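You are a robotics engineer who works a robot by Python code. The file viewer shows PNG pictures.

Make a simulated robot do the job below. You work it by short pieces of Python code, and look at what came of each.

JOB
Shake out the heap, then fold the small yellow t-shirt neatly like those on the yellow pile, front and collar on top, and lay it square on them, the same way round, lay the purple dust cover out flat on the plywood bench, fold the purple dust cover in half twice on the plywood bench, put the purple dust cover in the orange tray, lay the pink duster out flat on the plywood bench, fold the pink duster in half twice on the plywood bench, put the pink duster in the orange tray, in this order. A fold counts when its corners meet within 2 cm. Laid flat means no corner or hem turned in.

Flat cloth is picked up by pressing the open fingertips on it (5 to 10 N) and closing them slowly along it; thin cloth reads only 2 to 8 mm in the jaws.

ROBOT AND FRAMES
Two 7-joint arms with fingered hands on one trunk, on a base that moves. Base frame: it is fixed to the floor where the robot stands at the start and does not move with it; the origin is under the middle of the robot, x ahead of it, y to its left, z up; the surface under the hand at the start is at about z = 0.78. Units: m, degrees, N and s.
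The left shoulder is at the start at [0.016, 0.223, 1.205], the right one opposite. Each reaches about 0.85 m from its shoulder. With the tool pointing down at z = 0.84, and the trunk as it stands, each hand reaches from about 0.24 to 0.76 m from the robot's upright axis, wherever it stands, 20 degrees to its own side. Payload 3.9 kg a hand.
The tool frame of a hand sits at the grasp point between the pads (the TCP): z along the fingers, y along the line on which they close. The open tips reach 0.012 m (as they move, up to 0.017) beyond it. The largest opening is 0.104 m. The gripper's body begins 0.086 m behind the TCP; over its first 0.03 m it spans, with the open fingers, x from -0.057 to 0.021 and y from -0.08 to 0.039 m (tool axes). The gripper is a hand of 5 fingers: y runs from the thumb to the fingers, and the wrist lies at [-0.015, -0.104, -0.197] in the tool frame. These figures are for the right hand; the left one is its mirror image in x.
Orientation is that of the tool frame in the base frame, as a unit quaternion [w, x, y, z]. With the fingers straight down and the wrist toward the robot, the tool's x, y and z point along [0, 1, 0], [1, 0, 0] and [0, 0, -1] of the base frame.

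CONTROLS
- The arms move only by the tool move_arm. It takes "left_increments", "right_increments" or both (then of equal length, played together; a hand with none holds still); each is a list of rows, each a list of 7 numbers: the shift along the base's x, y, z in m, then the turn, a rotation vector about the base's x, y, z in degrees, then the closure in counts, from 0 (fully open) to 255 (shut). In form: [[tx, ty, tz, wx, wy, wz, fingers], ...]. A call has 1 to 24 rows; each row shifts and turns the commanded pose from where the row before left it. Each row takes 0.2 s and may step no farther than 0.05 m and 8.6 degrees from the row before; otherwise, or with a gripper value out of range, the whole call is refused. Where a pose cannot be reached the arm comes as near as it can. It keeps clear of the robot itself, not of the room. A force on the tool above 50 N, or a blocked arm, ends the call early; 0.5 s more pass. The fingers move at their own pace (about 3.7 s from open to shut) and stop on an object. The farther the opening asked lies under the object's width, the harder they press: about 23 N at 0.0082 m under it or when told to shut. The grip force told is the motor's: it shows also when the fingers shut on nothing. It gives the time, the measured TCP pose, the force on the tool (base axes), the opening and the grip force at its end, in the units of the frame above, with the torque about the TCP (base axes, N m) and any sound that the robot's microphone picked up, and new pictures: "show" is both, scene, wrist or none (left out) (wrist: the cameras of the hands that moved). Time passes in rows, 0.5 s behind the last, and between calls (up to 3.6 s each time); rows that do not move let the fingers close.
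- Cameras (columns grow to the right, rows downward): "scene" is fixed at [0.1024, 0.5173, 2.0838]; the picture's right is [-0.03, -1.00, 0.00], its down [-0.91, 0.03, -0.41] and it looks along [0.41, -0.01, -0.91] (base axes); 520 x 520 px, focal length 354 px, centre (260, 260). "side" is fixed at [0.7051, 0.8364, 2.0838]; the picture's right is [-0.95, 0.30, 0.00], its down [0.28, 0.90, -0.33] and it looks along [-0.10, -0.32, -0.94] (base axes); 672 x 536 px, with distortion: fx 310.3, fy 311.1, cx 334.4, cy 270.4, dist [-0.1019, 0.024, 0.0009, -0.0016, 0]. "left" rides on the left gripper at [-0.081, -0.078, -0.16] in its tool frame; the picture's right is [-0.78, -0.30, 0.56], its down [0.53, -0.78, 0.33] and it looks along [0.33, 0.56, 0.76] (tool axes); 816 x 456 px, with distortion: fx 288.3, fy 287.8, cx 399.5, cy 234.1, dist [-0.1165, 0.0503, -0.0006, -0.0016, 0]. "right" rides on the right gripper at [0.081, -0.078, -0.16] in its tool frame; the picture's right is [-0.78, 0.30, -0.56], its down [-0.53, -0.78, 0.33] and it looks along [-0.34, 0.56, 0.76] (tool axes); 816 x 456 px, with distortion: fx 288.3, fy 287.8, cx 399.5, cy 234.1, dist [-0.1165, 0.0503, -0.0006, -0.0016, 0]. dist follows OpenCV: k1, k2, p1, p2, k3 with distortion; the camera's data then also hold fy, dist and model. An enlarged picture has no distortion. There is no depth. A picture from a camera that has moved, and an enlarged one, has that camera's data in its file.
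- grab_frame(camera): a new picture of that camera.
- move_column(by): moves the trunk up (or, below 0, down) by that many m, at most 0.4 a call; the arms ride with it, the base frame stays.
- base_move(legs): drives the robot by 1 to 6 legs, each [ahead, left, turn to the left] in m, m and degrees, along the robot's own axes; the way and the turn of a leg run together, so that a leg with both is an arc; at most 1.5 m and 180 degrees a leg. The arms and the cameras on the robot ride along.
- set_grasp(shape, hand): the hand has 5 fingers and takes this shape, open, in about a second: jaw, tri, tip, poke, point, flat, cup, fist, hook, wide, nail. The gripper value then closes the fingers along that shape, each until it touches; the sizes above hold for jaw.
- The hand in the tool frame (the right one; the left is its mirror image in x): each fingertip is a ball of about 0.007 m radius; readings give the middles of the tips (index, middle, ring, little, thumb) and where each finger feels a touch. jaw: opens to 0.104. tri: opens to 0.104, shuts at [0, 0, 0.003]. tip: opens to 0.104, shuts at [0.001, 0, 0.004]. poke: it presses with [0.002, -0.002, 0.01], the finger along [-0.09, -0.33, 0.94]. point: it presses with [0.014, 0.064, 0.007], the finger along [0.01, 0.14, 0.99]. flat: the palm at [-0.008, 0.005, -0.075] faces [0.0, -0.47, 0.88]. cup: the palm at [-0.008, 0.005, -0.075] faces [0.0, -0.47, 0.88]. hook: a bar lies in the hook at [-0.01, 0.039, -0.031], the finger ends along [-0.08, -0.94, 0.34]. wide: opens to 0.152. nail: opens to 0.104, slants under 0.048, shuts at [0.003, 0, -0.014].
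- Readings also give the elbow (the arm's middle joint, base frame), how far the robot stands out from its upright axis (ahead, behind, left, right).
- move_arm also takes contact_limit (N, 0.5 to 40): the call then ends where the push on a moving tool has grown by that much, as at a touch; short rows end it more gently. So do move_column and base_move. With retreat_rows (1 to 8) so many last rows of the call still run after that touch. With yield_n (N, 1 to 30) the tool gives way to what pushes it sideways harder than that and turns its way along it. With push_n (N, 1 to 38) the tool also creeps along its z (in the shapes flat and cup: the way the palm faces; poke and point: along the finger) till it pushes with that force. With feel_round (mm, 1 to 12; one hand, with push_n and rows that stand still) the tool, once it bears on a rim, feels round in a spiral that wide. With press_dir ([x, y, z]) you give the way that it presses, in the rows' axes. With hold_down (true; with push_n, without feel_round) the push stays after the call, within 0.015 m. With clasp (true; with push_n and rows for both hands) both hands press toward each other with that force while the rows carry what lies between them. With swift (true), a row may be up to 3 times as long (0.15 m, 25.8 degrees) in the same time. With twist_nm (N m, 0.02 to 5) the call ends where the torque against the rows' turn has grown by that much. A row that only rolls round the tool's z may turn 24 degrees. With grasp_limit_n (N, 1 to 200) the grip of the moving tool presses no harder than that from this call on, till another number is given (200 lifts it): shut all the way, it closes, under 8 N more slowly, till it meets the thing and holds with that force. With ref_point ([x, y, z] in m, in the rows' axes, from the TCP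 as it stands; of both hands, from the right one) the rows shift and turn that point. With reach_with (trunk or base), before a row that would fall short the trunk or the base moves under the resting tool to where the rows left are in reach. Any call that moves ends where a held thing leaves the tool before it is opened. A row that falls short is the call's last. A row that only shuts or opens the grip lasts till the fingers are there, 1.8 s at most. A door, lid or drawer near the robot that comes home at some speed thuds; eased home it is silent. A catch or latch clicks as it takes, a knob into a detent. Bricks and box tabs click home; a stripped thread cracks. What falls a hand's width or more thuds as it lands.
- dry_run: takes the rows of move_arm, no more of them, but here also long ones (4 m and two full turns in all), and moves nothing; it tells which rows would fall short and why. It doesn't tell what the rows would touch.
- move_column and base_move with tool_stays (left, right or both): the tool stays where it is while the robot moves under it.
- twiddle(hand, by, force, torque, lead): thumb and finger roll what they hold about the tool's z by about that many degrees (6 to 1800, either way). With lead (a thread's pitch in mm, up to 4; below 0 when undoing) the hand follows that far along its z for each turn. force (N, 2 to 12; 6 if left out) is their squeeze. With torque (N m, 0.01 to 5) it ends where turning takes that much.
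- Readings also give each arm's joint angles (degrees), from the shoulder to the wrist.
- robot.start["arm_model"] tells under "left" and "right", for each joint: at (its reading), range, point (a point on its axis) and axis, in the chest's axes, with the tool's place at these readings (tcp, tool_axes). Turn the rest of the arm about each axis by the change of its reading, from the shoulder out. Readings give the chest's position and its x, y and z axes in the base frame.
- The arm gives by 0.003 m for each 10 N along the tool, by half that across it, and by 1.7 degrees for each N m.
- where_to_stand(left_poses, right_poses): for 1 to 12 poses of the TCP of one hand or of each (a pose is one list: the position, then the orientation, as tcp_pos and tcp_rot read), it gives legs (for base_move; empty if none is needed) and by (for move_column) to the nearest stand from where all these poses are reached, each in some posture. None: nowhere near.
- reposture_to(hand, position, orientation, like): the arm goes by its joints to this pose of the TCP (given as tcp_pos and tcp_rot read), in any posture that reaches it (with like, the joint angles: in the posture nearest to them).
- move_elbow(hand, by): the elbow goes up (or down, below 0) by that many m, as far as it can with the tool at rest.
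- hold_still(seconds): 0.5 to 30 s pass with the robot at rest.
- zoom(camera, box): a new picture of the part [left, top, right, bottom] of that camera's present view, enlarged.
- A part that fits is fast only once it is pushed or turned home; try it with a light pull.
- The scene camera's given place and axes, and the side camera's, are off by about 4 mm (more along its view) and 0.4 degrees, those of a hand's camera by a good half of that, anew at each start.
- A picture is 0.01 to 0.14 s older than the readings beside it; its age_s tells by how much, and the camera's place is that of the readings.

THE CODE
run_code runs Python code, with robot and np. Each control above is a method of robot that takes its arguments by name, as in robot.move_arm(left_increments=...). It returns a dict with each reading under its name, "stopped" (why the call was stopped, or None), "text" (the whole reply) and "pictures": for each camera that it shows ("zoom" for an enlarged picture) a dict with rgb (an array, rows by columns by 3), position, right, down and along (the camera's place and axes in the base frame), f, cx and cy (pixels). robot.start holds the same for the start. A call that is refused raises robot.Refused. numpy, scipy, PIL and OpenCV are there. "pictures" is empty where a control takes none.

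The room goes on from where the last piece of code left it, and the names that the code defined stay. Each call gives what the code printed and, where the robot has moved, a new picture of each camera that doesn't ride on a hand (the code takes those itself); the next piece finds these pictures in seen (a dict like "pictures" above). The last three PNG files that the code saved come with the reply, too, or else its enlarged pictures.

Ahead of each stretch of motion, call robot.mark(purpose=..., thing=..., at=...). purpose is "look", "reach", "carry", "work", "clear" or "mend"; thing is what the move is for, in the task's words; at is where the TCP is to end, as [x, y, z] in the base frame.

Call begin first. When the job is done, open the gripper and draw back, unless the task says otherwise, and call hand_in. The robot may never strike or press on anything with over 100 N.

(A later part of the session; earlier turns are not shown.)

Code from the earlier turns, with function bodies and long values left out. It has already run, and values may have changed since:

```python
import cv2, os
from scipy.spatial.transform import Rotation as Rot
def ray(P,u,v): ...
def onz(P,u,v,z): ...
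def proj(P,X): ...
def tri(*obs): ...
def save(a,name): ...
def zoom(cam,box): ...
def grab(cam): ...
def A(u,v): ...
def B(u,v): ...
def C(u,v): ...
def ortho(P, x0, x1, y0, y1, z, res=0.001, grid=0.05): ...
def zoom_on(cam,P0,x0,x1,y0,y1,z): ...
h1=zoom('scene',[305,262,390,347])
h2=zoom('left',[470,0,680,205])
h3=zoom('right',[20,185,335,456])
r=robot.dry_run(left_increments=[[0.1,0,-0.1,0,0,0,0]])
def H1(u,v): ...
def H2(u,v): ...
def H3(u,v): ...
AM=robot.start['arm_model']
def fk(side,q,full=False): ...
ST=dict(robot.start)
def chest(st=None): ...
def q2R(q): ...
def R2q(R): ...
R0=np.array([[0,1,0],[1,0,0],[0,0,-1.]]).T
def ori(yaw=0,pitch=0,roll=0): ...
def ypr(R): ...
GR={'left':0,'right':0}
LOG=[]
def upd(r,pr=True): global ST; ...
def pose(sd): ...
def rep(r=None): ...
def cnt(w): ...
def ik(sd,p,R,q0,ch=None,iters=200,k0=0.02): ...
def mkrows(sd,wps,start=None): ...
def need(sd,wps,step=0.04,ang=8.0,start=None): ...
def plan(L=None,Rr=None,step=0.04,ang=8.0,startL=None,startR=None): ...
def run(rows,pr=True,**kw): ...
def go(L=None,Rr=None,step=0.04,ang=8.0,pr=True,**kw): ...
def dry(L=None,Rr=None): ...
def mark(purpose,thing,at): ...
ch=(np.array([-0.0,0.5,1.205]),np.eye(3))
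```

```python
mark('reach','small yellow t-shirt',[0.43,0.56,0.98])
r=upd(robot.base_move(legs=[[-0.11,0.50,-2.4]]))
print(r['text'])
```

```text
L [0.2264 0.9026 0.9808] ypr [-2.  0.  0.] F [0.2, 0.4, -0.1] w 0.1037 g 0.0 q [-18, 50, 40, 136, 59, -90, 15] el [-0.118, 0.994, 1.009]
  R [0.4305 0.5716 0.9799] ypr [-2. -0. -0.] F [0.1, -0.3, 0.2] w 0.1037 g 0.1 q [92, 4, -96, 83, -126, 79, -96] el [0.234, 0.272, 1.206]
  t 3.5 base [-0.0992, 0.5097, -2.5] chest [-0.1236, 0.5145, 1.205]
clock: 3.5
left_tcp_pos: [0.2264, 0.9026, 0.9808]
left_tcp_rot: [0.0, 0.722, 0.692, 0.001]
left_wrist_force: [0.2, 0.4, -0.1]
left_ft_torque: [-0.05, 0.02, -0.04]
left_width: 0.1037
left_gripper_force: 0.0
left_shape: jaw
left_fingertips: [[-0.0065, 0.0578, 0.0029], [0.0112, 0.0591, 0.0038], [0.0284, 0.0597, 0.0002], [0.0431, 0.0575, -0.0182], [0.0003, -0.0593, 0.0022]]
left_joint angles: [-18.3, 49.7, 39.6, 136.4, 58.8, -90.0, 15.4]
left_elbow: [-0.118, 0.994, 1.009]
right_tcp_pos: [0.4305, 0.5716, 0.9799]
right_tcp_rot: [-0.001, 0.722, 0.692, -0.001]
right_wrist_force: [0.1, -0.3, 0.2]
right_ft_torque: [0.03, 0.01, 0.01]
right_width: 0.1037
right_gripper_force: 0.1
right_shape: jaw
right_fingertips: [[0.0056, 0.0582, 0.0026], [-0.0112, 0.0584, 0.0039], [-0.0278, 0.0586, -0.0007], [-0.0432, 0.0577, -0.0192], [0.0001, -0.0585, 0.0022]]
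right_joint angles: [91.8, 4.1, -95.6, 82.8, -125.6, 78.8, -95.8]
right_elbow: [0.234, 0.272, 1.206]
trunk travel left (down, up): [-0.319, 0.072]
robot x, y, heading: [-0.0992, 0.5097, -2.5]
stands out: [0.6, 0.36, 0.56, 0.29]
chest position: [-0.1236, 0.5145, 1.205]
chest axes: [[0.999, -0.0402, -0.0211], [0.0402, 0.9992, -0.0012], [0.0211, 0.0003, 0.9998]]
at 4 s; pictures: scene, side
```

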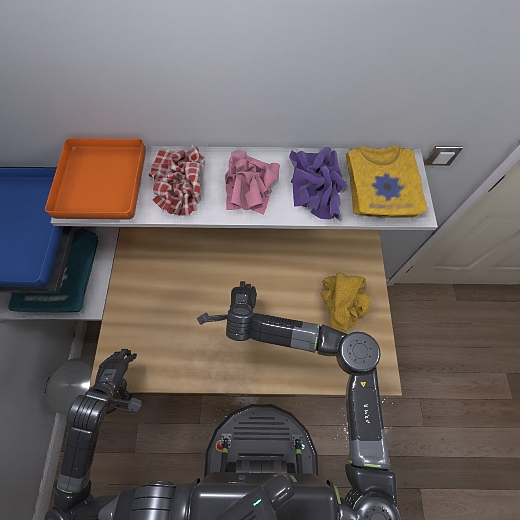

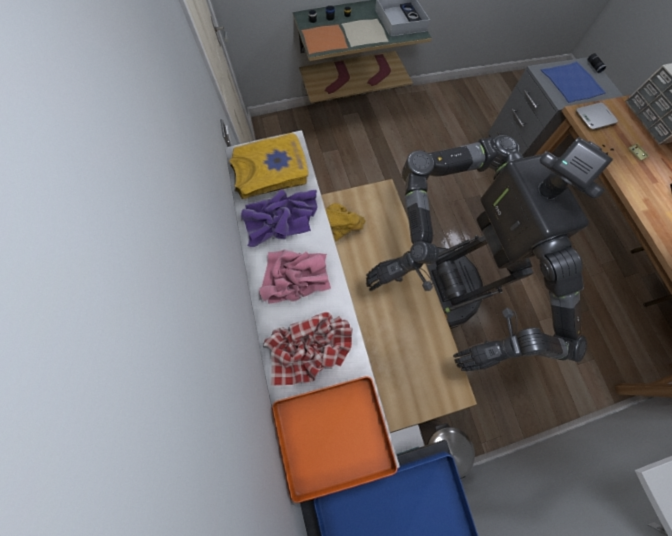

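```python
pt=np.array([0.398,0.232,0.96]);Rg=ori(62,0)
qs,e,a_,pts=ik('right',pt,Rg,[31,60,-44,110,70,-60,-20]);print(qs,e,a_,pts[3])
q0=np.array(ST['right_joint angles']);cp,cR=chest()
for t in np.linspace(0,1,11):
    P,T,pts,_=fk('right',q0+(qs-q0)*t,True);P=cR@P+cp;T=cR@T
    print(round(t,1),P,np.round(ypr(T)),'cam',P+T@[0.081,-0.078,-0.16],'wr',cR@pts[5]+cp)
dry(Rr=[(pt,Rg,0),([0.398,0.232,0.785],Rg,0)])
sc=zoom('scene',[305,262,390,347]);save(ortho(sc,0.33,0.63,0.05,0.33,0.78,0.0004,0.02),'o.png')
```

```text
[ 56.3881  51.0344 -45.6473  87.4161  90.6742 -74.8533 -39.3267] 1.2412670766236366e-16 6.614899989913993e-15 [0.0831 0.0346 1.0919]
0.0 [0.4301 0.5697 0.9808] [-2. -0.  0.] cam [0.3557 0.6535 1.1411] wr [0.3253 0.5585 1.1782]
0.1 [0.3782 0.6274 0.9834] [ -1. -22.  27.] cam [0.3738 0.6277 1.1789] wr [0.3431 0.5258 1.1796]
0.2 [0.3581 0.6697 1.0464] [  7. -42.  60.] cam [0.4116 0.5767 1.2099] wr [0.3593 0.4894 1.1789]
0.3 [0.3878 0.6695 1.1367] [ 30. -54. 108.] cam [0.4558 0.504  1.2157] wr [0.3732 0.4498 1.1764]
0.4 [0.4583 0.615  1.2096] [ 60. -52. 164.] cam [0.4877 0.4227 1.1902] wr [0.384  0.4073 1.1724]
0.5 [0.5396 0.5173 1.2314] [  75.  -39. -153.] cam [0.4936 0.3493 1.1426] wr [0.3911 0.3626 1.1677]
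0.6 [0.5973 0.4045 1.1938] [  78.  -25. -119.] cam [0.4706 0.2958 1.092 ] wr [0.394  0.3165 1.1628]
0.7 [0.6086 0.3083 1.1151] [ 74. -13. -88.] cam [0.4269 0.2641 1.058 ] wr [0.3925 0.2696 1.1585]
0.8 [0.5696 0.2495 1.0297] [ 68.  -5. -58.] cam [0.3754 0.2461 1.0525] wr [0.3866 0.2227 1.1557]
0.9 [0.4929 0.2295 0.9714] [ 63.  -1. -28.] cam [0.3277 0.229  1.0761] wr [0.3764 0.1768 1.155 ]
1.0 [0.398 0.232 0.96 ] [62.  0. -0.] cam [0.2899 0.2012 1.12  ] wr [0.3623 0.1327 1.1573]
right hand would fall short: row 1, 2 (row 1: joint 7 at its end (1 is at the shoulder); short by 0.102 m and 19.0 degrees; another posture of the arm reaches the last pose; with reach_with the robot looks for a place from which the rows are in reach)
at 4 s; pictures: scene, side, o.png
```

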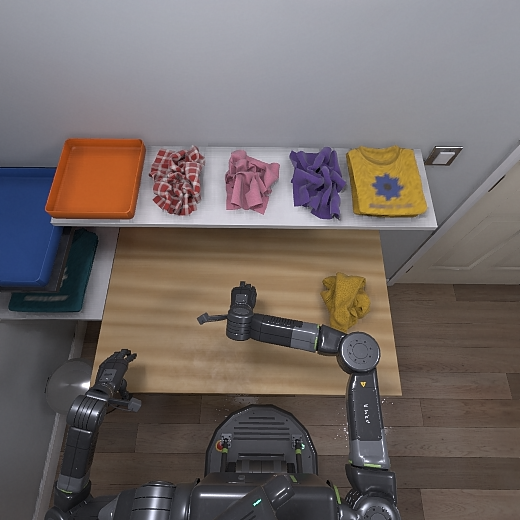

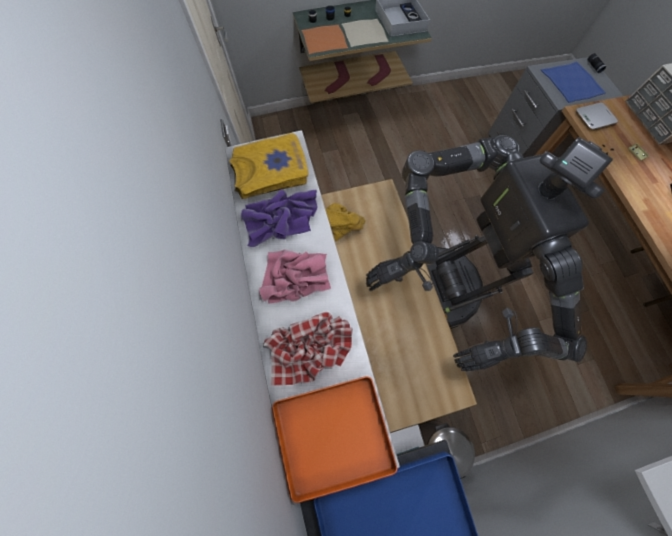

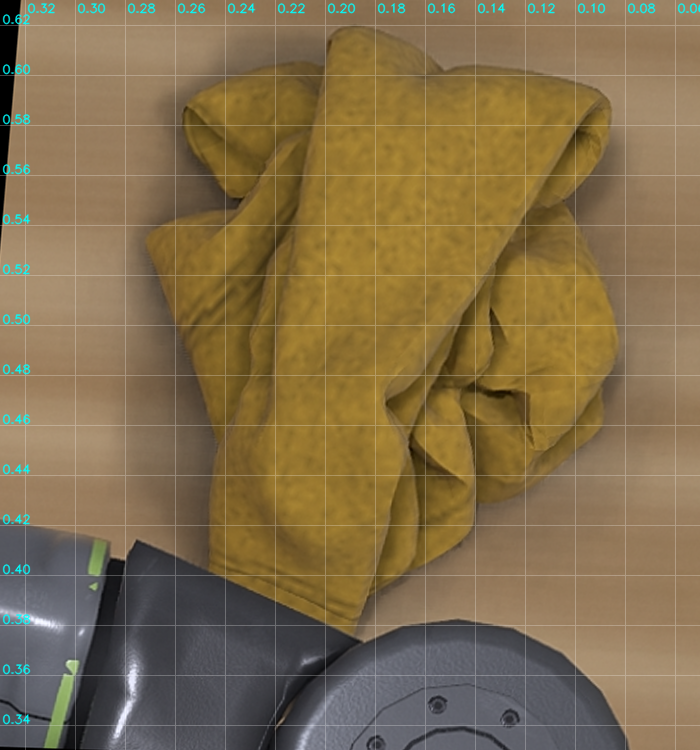

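```python
pt=np.array([0.36,0.25,0.93]);Rg=ori(62,0)
qs,e,a_,pts=ik('right',pt,Rg,[31,60,-44,110,70,-60,-20]);print(qs)
mark('reach','small yellow t-shirt',pt)
try:
    r=upd(robot.reposture_to(hand='right',position=pt.tolist(),orientation=R2q(Rg),like=[float(x) for x in qs]))
    w=grab('right');save(w['rgb'],'r.png')
except robot.Refused as e: print('refused',e)
```

```text
[ 48.6689  54.6654 -44.8161  97.4535  88.3373 -69.6018 -34.8977]
  L [0.2252 0.9034 0.9806] ypr [-2.  0.  0.] F [0.1, 0.0, -0.2] w 0.1037 g 0.0 q [-18, 50, 40, 136, 59, -90, 15] el [-0.119, 0.994, 1.009]
  R [0.3592 0.2503 0.9294] ypr [62.  0.  0.] F [0.0, 0.0, 0.0] w 0.1037 g 0.0 q [49, 55, -45, 97, 89, -69, -35] el [0.053, 0.023, 1.08]
  t 8.8 base [-0.0993, 0.5097, -2.5] chest [-0.1251, 0.5133, 1.2052]
at 9 s; pictures: scene, side, r.png
```

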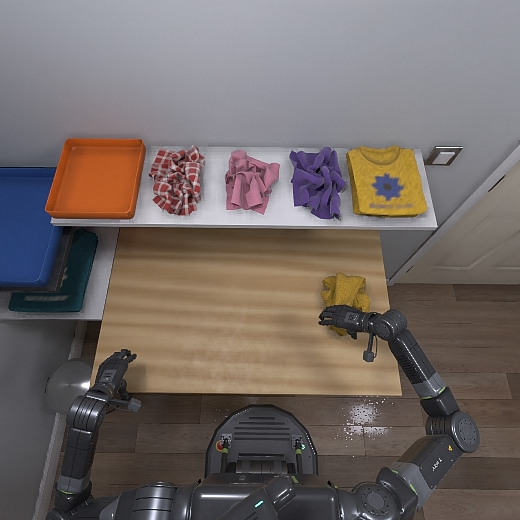

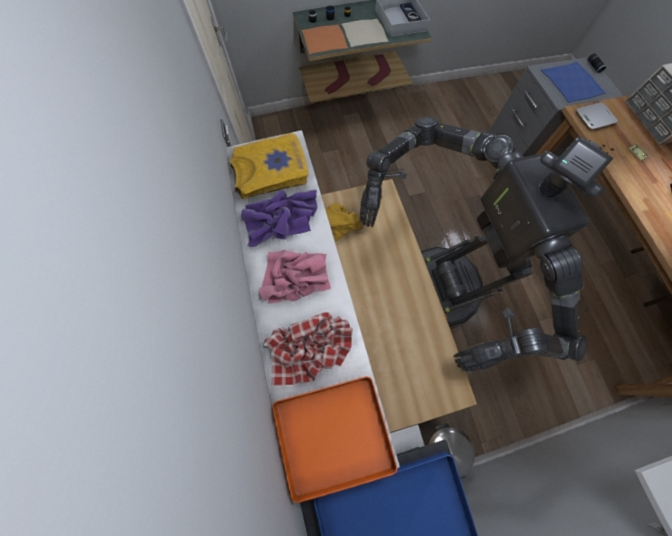

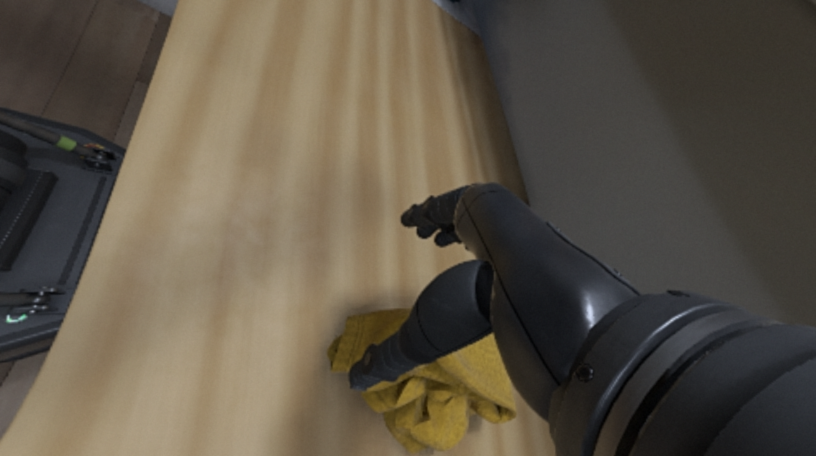

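```python
Rg=ori(65,0)
mark('reach','small yellow t-shirt',[0.398,0.224,0.79])
go(Rr=[([0.392,0.228,0.86],Rg,cnt(0.054),4),([0.398,0.224,0.815],Rg,cnt(0.054),4)])
w=zoom('right',[250,130,560,440]);save(w['rgb'],'r0.png')
r=go(Rr=[([0.398,0.224,0.775],Rg,None,8)],contact_limit=5)
print(r['text'])
w=zoom('right',[250,130,560,440]);save(w['rgb'],'r.png')
```

```text
| right joints allow a turn about the tool's z of: [150.0, -110.0]
  L [0.2255 0.9035 0.9805] ypr [-2.  0.  0.] F [0.0, 0.0, 0.0] w 0.1037 g 0.0 q [-18, 50, 40, 136, 59, -90, 15] el [-0.119, 0.994, 1.009]
  R [0.3993 0.2233 0.8157] ypr [65.  0. -0.] F [0.2, -0.1, 0.1] w 0.054 g 0.0 q [44, 45, -46, 74, 89, -65, -58] el [0.073, 0.06, 1.038]
  t 11.4 base [-0.0993, 0.5097, -2.5] chest [-0.1248, 0.5135, 1.2053]
STOPPED: stopped in row 7 (right hand): the force on the tool changed by as much as was asked; the commanded pose now lies on the row's line, as far along as the tool got
  | right joints allow a turn about the tool's z of: [230.0, -70.0]
  | stopped in row 7 (right hand): the force on the tool changed by as much as was asked; the commanded pose now lies on the row's line, as far along as the tool got
  L [0.2256 0.9034 0.9804] ypr [-2.  0.  0.] F [-0.1, 0.0, 0.0] w 0.1037 g 0.0 q [-18, 50, 40, 136, 59, -90, 15] el [-0.119, 0.994, 1.008]
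  R [0.3983 0.2231 0.7941] ypr [65. -0. -0.] F [-0.3, -0.2, 1.7] w 0.054 g 0.0 q [43, 44, -46, 72, 89, -63, -60] el [0.072, 0.066, 1.03]
  t 13.3 base [-0.0993, 0.5097, -2.5] chest [-0.1246, 0.5133, 1.2052]
clock: 13.3
left_tcp_pos: [0.2256, 0.9034, 0.9804]
left_tcp_rot: [0.001, 0.722, 0.692, 0.001]
left_wrist_force: [-0.1, 0.0, 0.0]
left_ft_torque: [-0.01, -0.02, 0.0]
left_width: 0.1037
left_gripper_force: 0.0
left_shape: jaw
left_fingertips: [[-0.0065, 0.0578, 0.0029], [0.0112, 0.0591, 0.0038], [0.0284, 0.0597, 0.0002], [0.0431, 0.0575, -0.0182], [0.0003, -0.0593, 0.0022]]
left_joint angles: [-18.5, 49.5, 39.9, 136.0, 58.9, -89.8, 14.9]
left_elbow: [-0.119, 0.994, 1.008]
right_tcp_pos: [0.3983, 0.2231, 0.7941]
right_tcp_rot: [0.001, 0.216, 0.976, -0.001]
right_wrist_force: [-0.3, -0.2, 1.7]
right_ft_torque: [0.03, 0.01, 0.0]
right_width: 0.054
right_gripper_force: 0.0
right_shape: jaw
right_fingertips: [[0.0067, 0.0336, 0.004], [-0.0106, 0.0346, 0.0041], [-0.0262, 0.0346, -0.0002], [-0.0429, 0.0358, -0.0122], [-0.0002, -0.0348, 0.0029]]
right_joint angles: [42.9, 43.7, -46.5, 71.6, 88.7, -63.4, -60.0]
right_elbow: [0.072, 0.066, 1.03]
right joints allow a turn about the tool's z of: [230.0, -70.0]
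trunk travel left (down, up): [-0.32, 0.072]
robot x, y, heading: [-0.0993, 0.5097, -2.5]
stands out: [0.58, 0.36, 0.56, 0.52]
chest position: [-0.1246, 0.5133, 1.2052]
chest axes: [[0.999, -0.0401, -0.0203], [0.0401, 0.9992, -0.0002], [0.0203, -0.0006, 0.9998]]
stopped in row 7 (right hand): the force on the tool changed by as much as was asked; the commanded pose now lies on the row's line, as far along as the tool got
at 13 s; pictures: scene, side, r0.png, r.png
```

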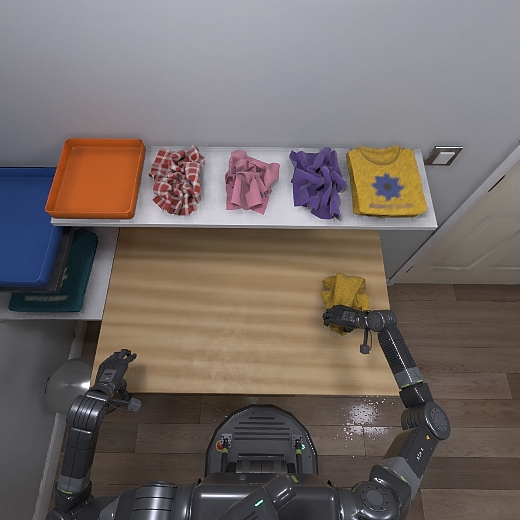

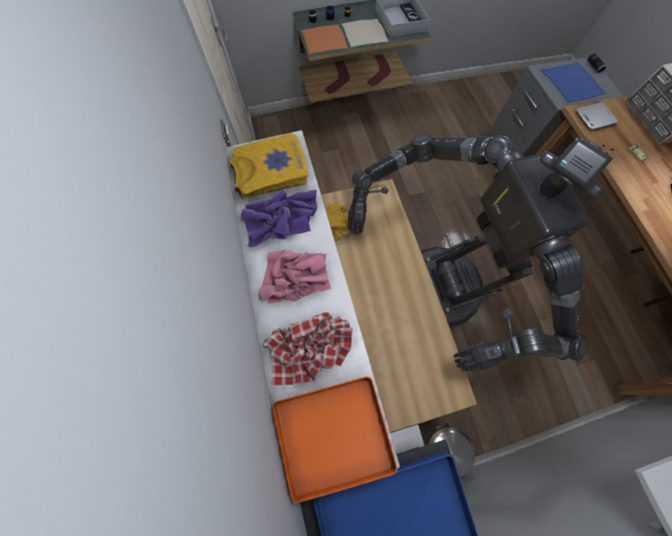

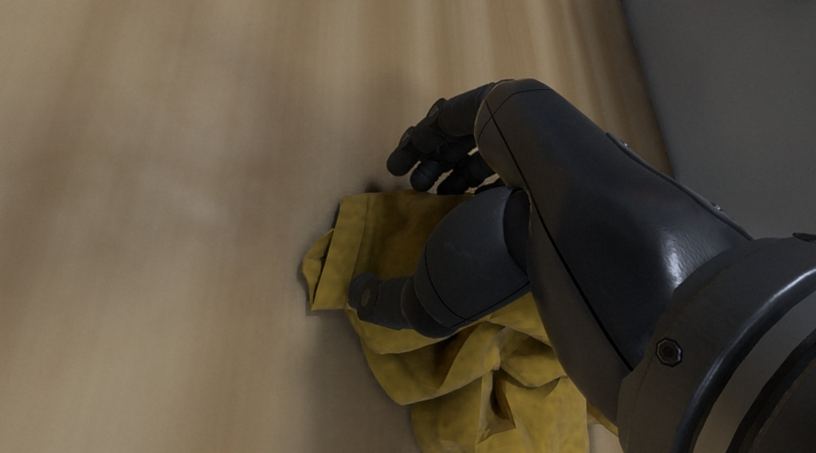

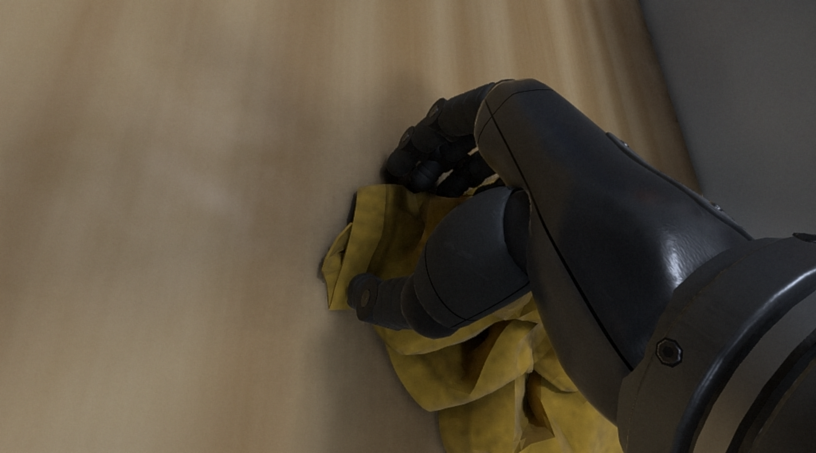

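```python
def Z(g): return [0,0,0,0,0,0,int(g)]
mark('work','small yellow t-shirt',[0.398,0.224,0.794])
g0=GR['right']
rows=[Z(g0)]*2+[Z(g) for g in np.linspace(g0,255,11)[1:]]+[Z(255)]*2
r=run({'right_increments':rows},push_n=5)
print(ST['right_fingertips'])
w=zoom('right',[250,130,560,440]);save(w['rgb'],'r0.png')
mark('carry','small yellow t-shirt',[0.39,0.26,0.92])
r=go(Rr=[([0.398,0.226,0.83],Rg,None,2),([0.39,0.26,0.93],ori(60,10),None,3)])
w=grab('right');save(w['rgb'],'r.png')
```

```text
| right_touch: [[0.0083, 0.012, 0.0114], -, -, -, -]
  | right joints allow a turn about the tool's z of: [230.0, -70.0]
  L [0.2246 0.904  0.9806] ypr [-2.  0.  0.] F [-0.2, 0.1, 0.0] w 0.1037 g 0.0 q [-18, 50, 40, 136, 59, -90, 15] el [-0.119, 0.994, 1.009]
  R [0.3977 0.2239 0.7912] ypr [65.  0. -0.] F [-0.5, 0.3, 5.8] w 0.0106 g 22.6 q [42, 43, -46, 71, 89, -63, -61] el [0.072, 0.067, 1.028]
  t 19.1 base [-0.0993, 0.5097, -2.5] chest [-0.1258, 0.514, 1.2053]
[[0.0051, 0.0117, 0.0023], [-0.0112, 0.0127, 0.0026], [-0.0274, 0.0093, 0.0014], [-0.0426, 0.011, -0.0121], [0.0014, -0.0054, 0.0]]
  | right joints allow a turn about the tool's z of: [190.0, -140.0]
  L [0.2253 0.9036 0.9807] ypr [-2.  0.  0.] F [-0.4, 0.0, -0.2] w 0.1037 g 0.1 q [-18, 50, 40, 136, 59, -90, 15] el [-0.119, 0.994, 1.009]
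  R [0.3899 0.2589 0.9272] ypr [60.  9.  0.] F [-0.2, -0.1, 0.1] w 0.0077 g 23.2 q [44, 51, -39, 92, 92, -64, -42] el [0.0531, 0.034, 1.058]
  t 20.6 base [-0.0993, 0.5097, -2.5] chest [-0.125, 0.5135, 1.2052]
at 21 s; pictures: scene, side, r0.png, r.png
```

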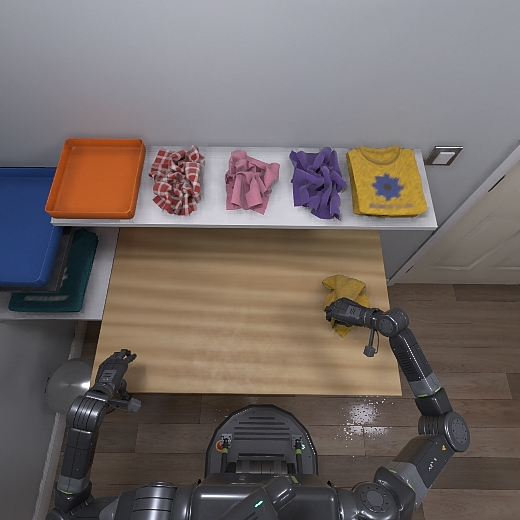

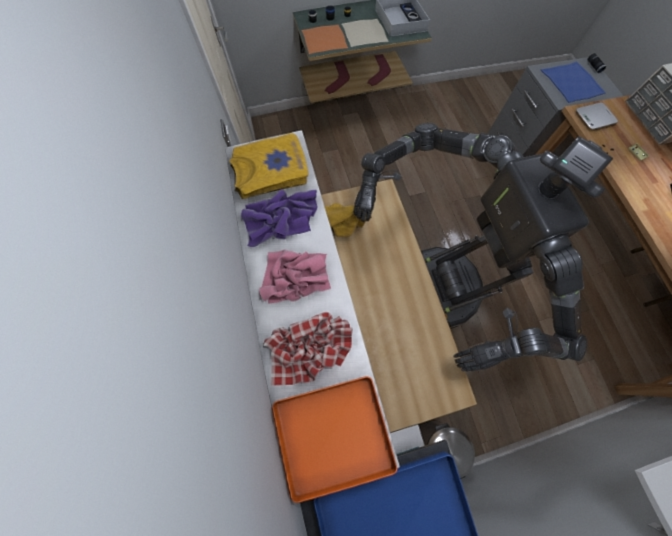

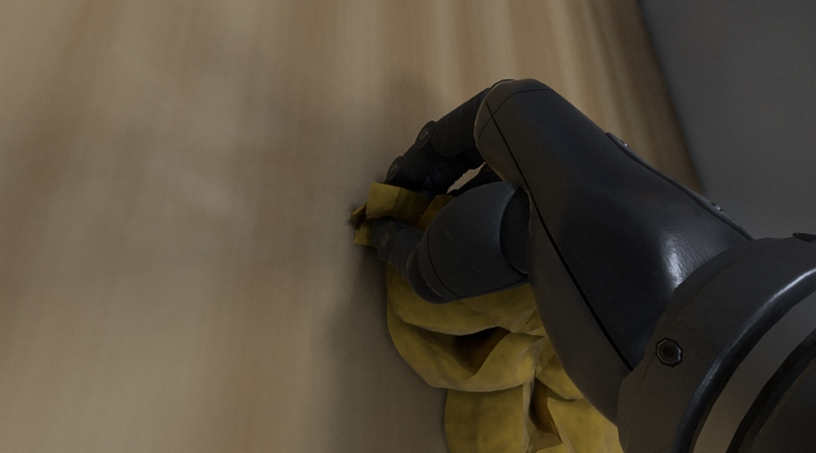

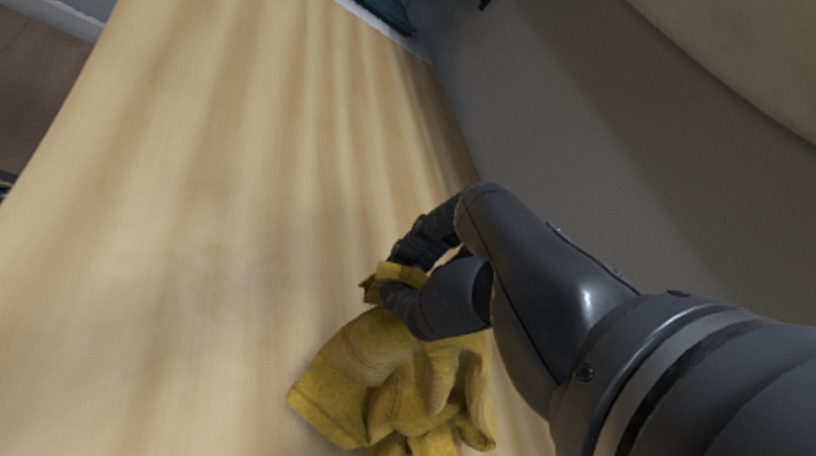

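```python
Rw=[([0.385,0.34,1.15],ori(55,25),None),([0.38,0.46,1.43],ori(45,50),None)]
Lw=[([0.26,0.84,1.06],ori(-30,20),None),([0.29,0.74,1.15],ori(-58,40),None)]
dry(Lw,Rw)
mark('work','small yellow t-shirt',Rw[-1][0])
r=go(Lw,Rw,step=0.04)
w=grab('left');save(w['rgb'],'l.png');w2=grab('right');save(w2['rgb'],'r.png')
```

```text
every row is in reach
  | left joints allow a turn about the tool's z of: [170.0, -60.0]
  | right joints allow a turn about the tool's z of: [170.0, -160.0]
  L [0.2898 0.7397 1.1498] ypr [-58.  40.  -0.] F [-0.7, -0.1, -0.2] w 0.1037 g 0.1 q [14, 50, 22, 125, 104, -69, -23] el [-0.001, 0.988, 1.01]
  R [0.3811 0.4616 1.4283] ypr [45. 50. -0.] F [0.4, 0.0, -0.9] w 0.0067 g 23.0 q [92, 29, -35, 102, 69, -64, 23] el [0.19, 0.126, 1.228]
  t 24.9 base [-0.0993, 0.5097, -2.5] chest [-0.1238, 0.5142, 1.2052]
at 25 s; pictures: scene, side, l.png, r.png
```

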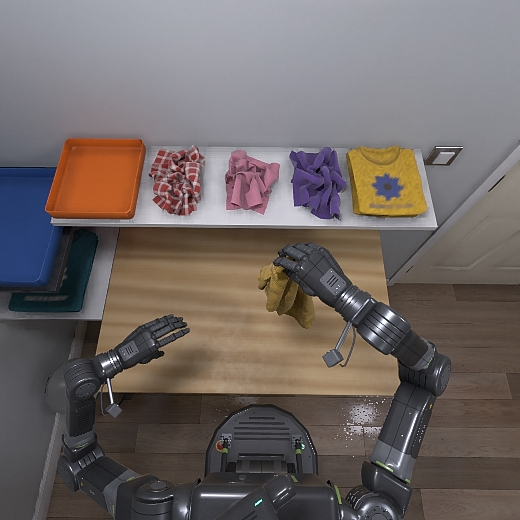

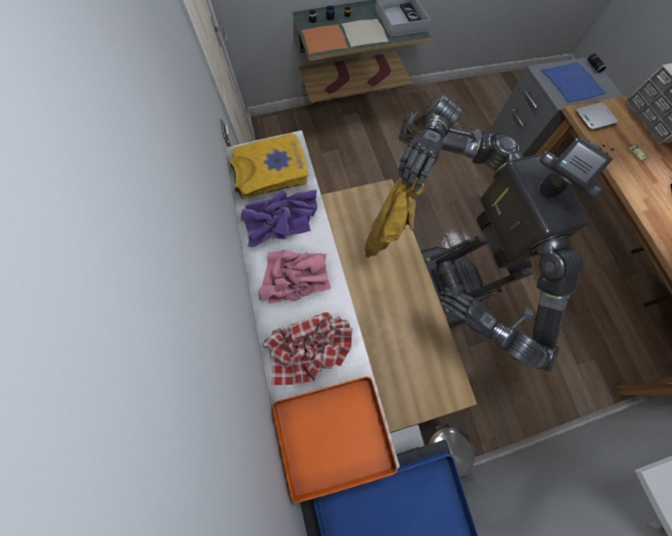

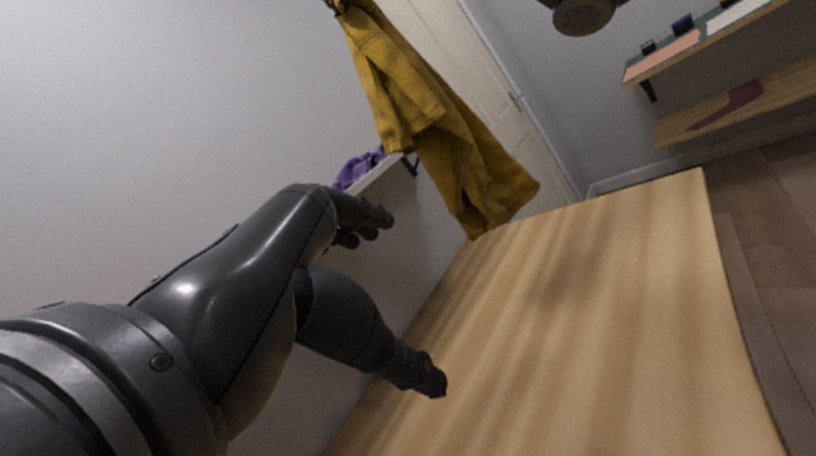

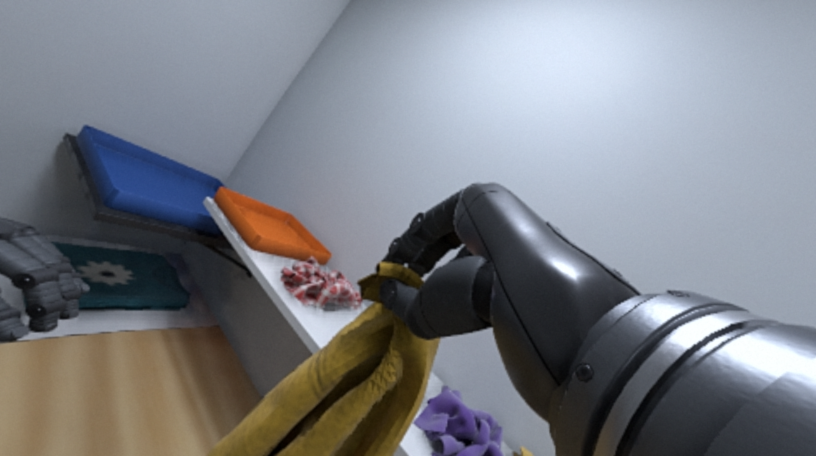

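```python
rep()
def upright(P,target,fov=0.6,size=700,gain=1.3,up=(0,0,1)):
    # virtual view from the camera's place toward target, with the vertical upright
    o=np.array(P['position']);al=np.array(target,float)-o;al/=np.linalg.norm(al)
    rt=np.cross(al,np.array(up,float));rt/=np.linalg.norm(rt);dn=np.cross(al,rt)
    f=size/2/fov;u,v=np.meshgrid(np.arange(size),np.arange(size))
    d=al+((u-size/2)/f)[...,None]*rt+((v-size/2)/f)[...,None]*dn
    uv=proj(P,o+d).astype(np.float32)
    im=cv2.remap(np.ascontiguousarray(P['rgb']),uv[...,0],uv[...,1],cv2.INTER_CUBIC)
    return dict(rgb=np.clip(im*float(gain),0,255).astype(np.uint8),position=o,right=rt,down=dn,along=al,f=f,cx=size/2,cy=size/2)
def br(P,g=1.35): return np.clip(P['rgb']*float(g),0,255)
zl=zoom('left',[290,0,570,260]);zs=zoom('scene',[240,245,335,340]);zd=zoom('side',[340,165,450,270])
U=upright(zl,[0.38,0.46,1.15],0.62,900)
save(U['rgb'],'l.png');save(br(zs),'s.png');save(br(zd),'d.png')
```

```text
  L [0.2898 0.7397 1.1498] ypr [-58.  40.  -0.] F [-0.7, -0.1, -0.2] w 0.1037 g 0.1 q [14, 50, 22, 125, 104, -69, -23] el [-0.001, 0.988, 1.01]
  R [0.3811 0.4616 1.4283] ypr [45. 50. -0.] F [0.4, 0.0, -0.9] w 0.0067 g 23.0 q [92, 29, -35, 102, 69, -64, 23] el [0.19, 0.126, 1.228]
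  t 24.9 base [-0.0993, 0.5097, -2.5] chest [-0.1238, 0.5142, 1.2052]
at 28 s; pictures: l.png, s.png, d.png
```

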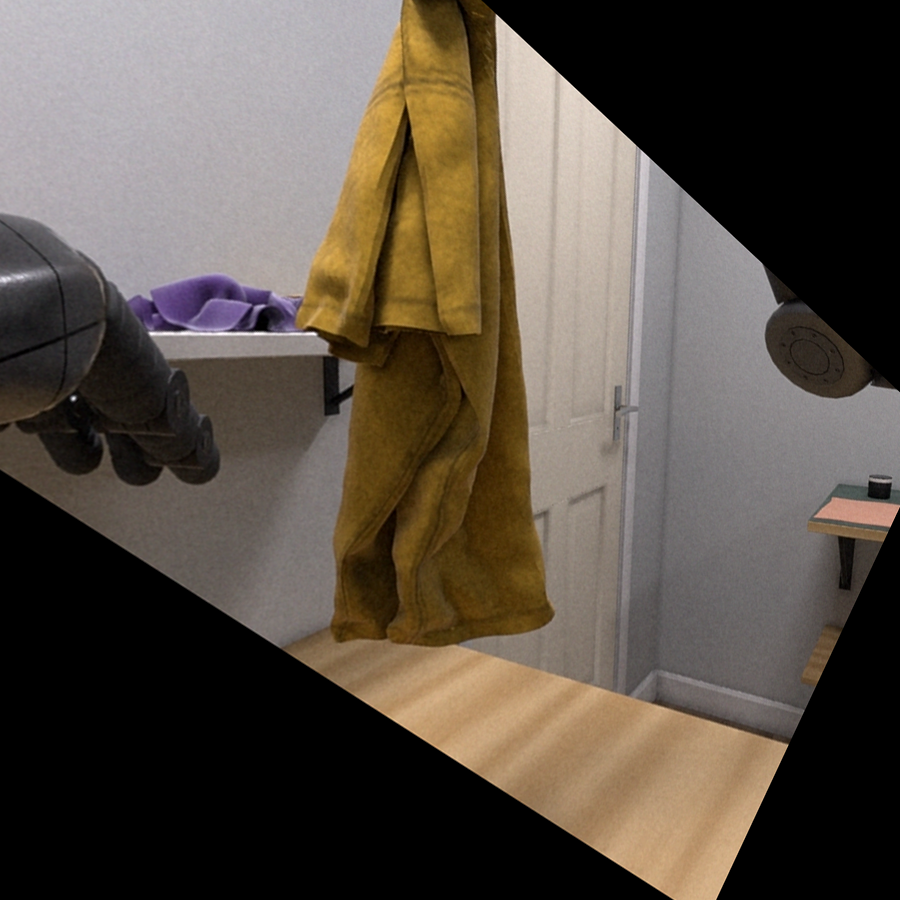

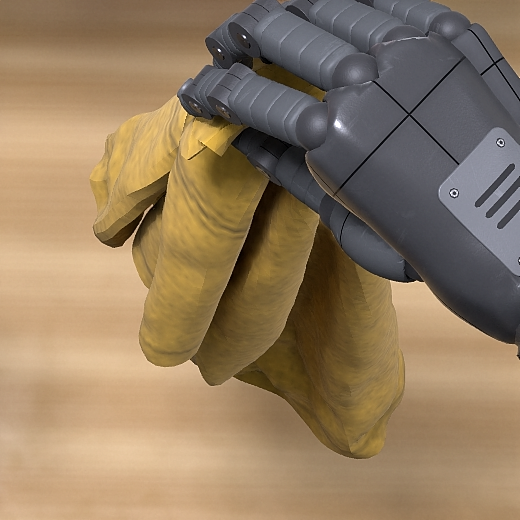

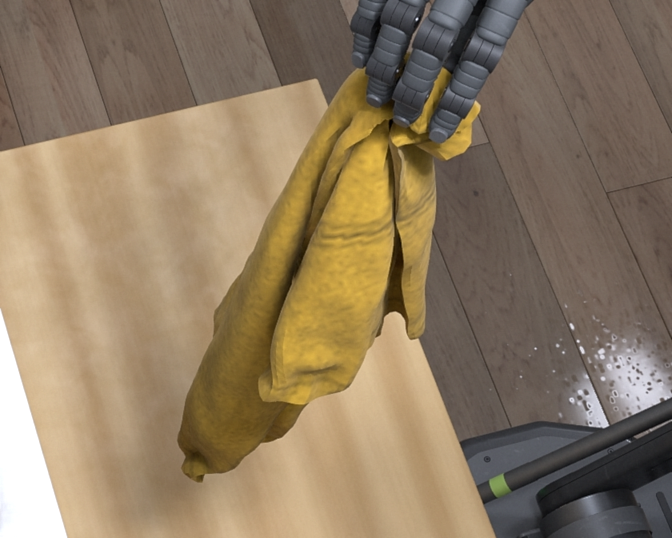

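```python
zl2=zoom('left',[310,0,470,165]);U2=upright(zl2,[0.37,0.48,1.29],0.30,900,1.5)
save(U2['rgb'],'l.png')
zr=zoom('right',[190,240,470,456]);save(cv2.resize(br(zr),None,fx=1.5,fy=1.5),'r.png')
print('A tip',tri((U,298,322),(zd,262,380),(zs,92,175)))
print('A tip',tri((U,298,322),(zd,262,380)))
print('B tip',tri((U,480,334),(zd,420,338),(zs,165,365)))
print('B tip',tri((U,480,334),(zd,420,338)))
print('hem corner',tri((U,338,640),(zd,193,480)))
print('hem center',tri((U,553,615),(zs,365,455)))
zs2=zoom('scene',[250,250,320,320]);save(cv2.resize(br(zs2,1.2),None,fx=1.7,fy=1.7),'s.png')
```

```text
A tip (array([0.4456, 0.5091, 1.229 ]), [0.0092, 0.0133, 0.0115])
A tip (array([0.4543, 0.5029, 1.2323]), [0.0081, 0.0081])
B tip (array([0.3421, 0.4889, 1.2208]), [0.0008, 0.0053, 0.005])
B tip (array([0.3401, 0.4936, 1.2209]), [0.0013, 0.0013])
hem corner (array([0.4613, 0.4729, 1.0116]), [0.0036, 0.0036])
hem center (array([0.3477, 0.3684, 1.0175]), [0.0016, 0.0016])
at 28 s; pictures: l.png, r.png, s.png
```

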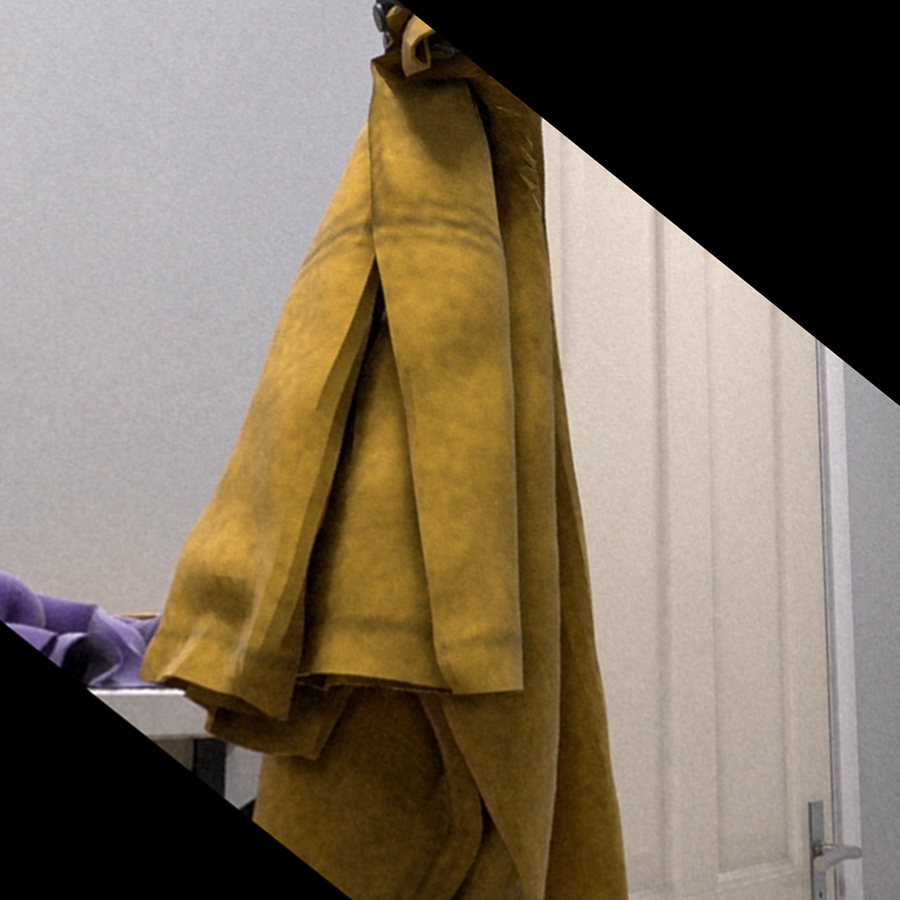

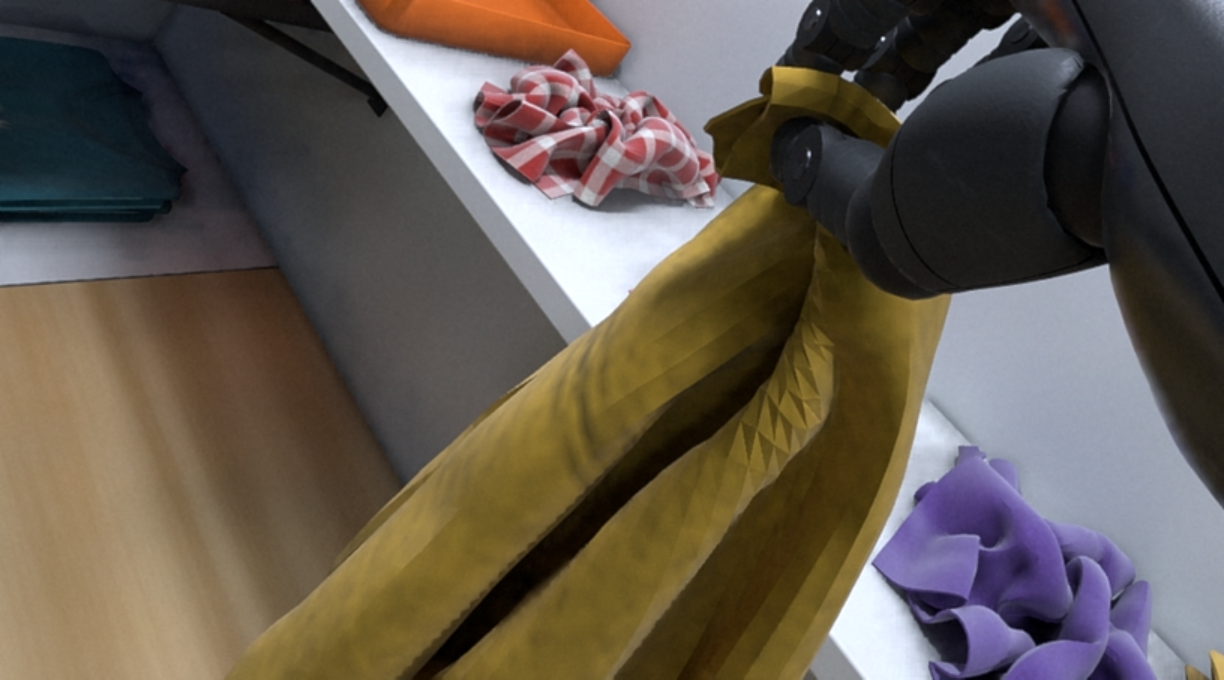

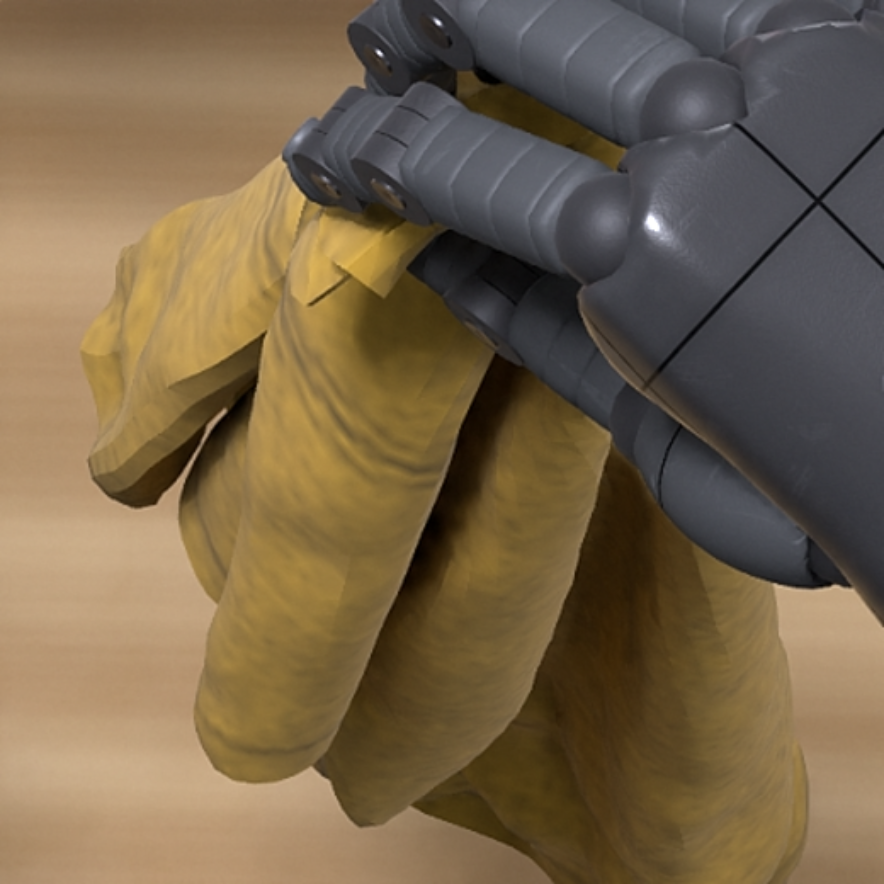

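```python
zl3=zoom('left',[410,110,560,260]);U3=upright(zl3,[0.41,0.44,1.08],0.24,900,2.2)
save(U3['rgb'],'l.png')
zd3=zoom('side',[355,215,405,265]);save(cv2.resize(br(zd3,1.5),None,fx=1.3,fy=1.3),'d.png')
print(proj(U3,[0.4613,0.4729,1.0116]),proj(zd3,[0.4613,0.4729,1.0116])*1.3)
```

```text
[231.4656 683.0096] [261.3201 621.6037]
at 28 s; pictures: l.png, d.png
```

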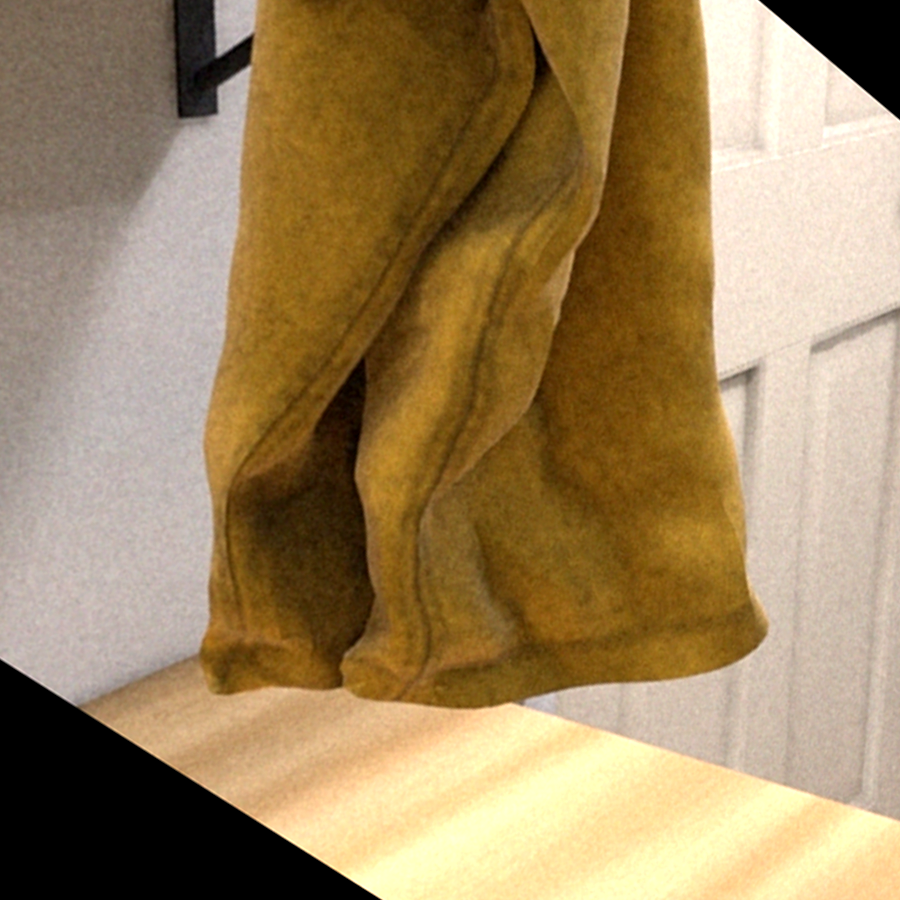

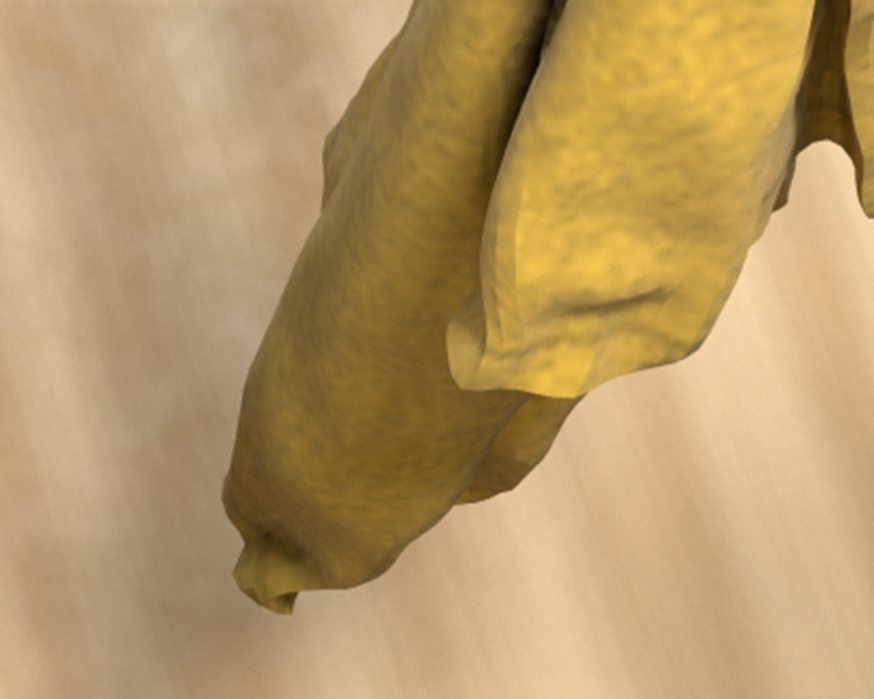

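```python
RL=ori(-12,0,-75)
Lw=[([0.47,0.59,1.05],RL,cnt(0.05))]
dry(Lw+[([0.46,0.46,1.025],RL,cnt(0.05))])
mark('reach','small yellow t-shirt',[0.46,0.47,1.03])
r=go(Lw)
w=grab('left');save(br(w),'l0.png')
uv=proj(w,[0.45,0.46,1.04]);print(uv)
zl4=zoom('left',[uv[0]-110,uv[1]-110,uv[0]+110,uv[1]+110]);U4=upright(zl4,[0.44,0.46,1.05],0.33,900,2.0);save(U4['rgb'],'l.png')
```

```text
every row is in reach
  | left joints allow a turn about the tool's z of: [80.0, -120.0]
  L [0.47   0.5893 1.0501] ypr [-12.  -0. -75.] F [-0.2, 0.2, -0.9] w 0.0499 g 0.0 q [40, 27, -19, 82, 94, -59, 27] el [0.13, 0.869, 0.988]
  R [0.3807 0.4608 1.4285] ypr [45. 50. -0.] F [0.3, 0.4, -1.2] w 0.0067 g 23.5 q [93, 30, -35, 102, 69, -64, 23] el [0.19, 0.126, 1.229]
  t 30.6 base [-0.0993, 0.5097, -2.5] chest [-0.123, 0.5135, 1.2052]
[490.4423 292.7856]
at 31 s; pictures: scene, side, l0.png, l.png
```

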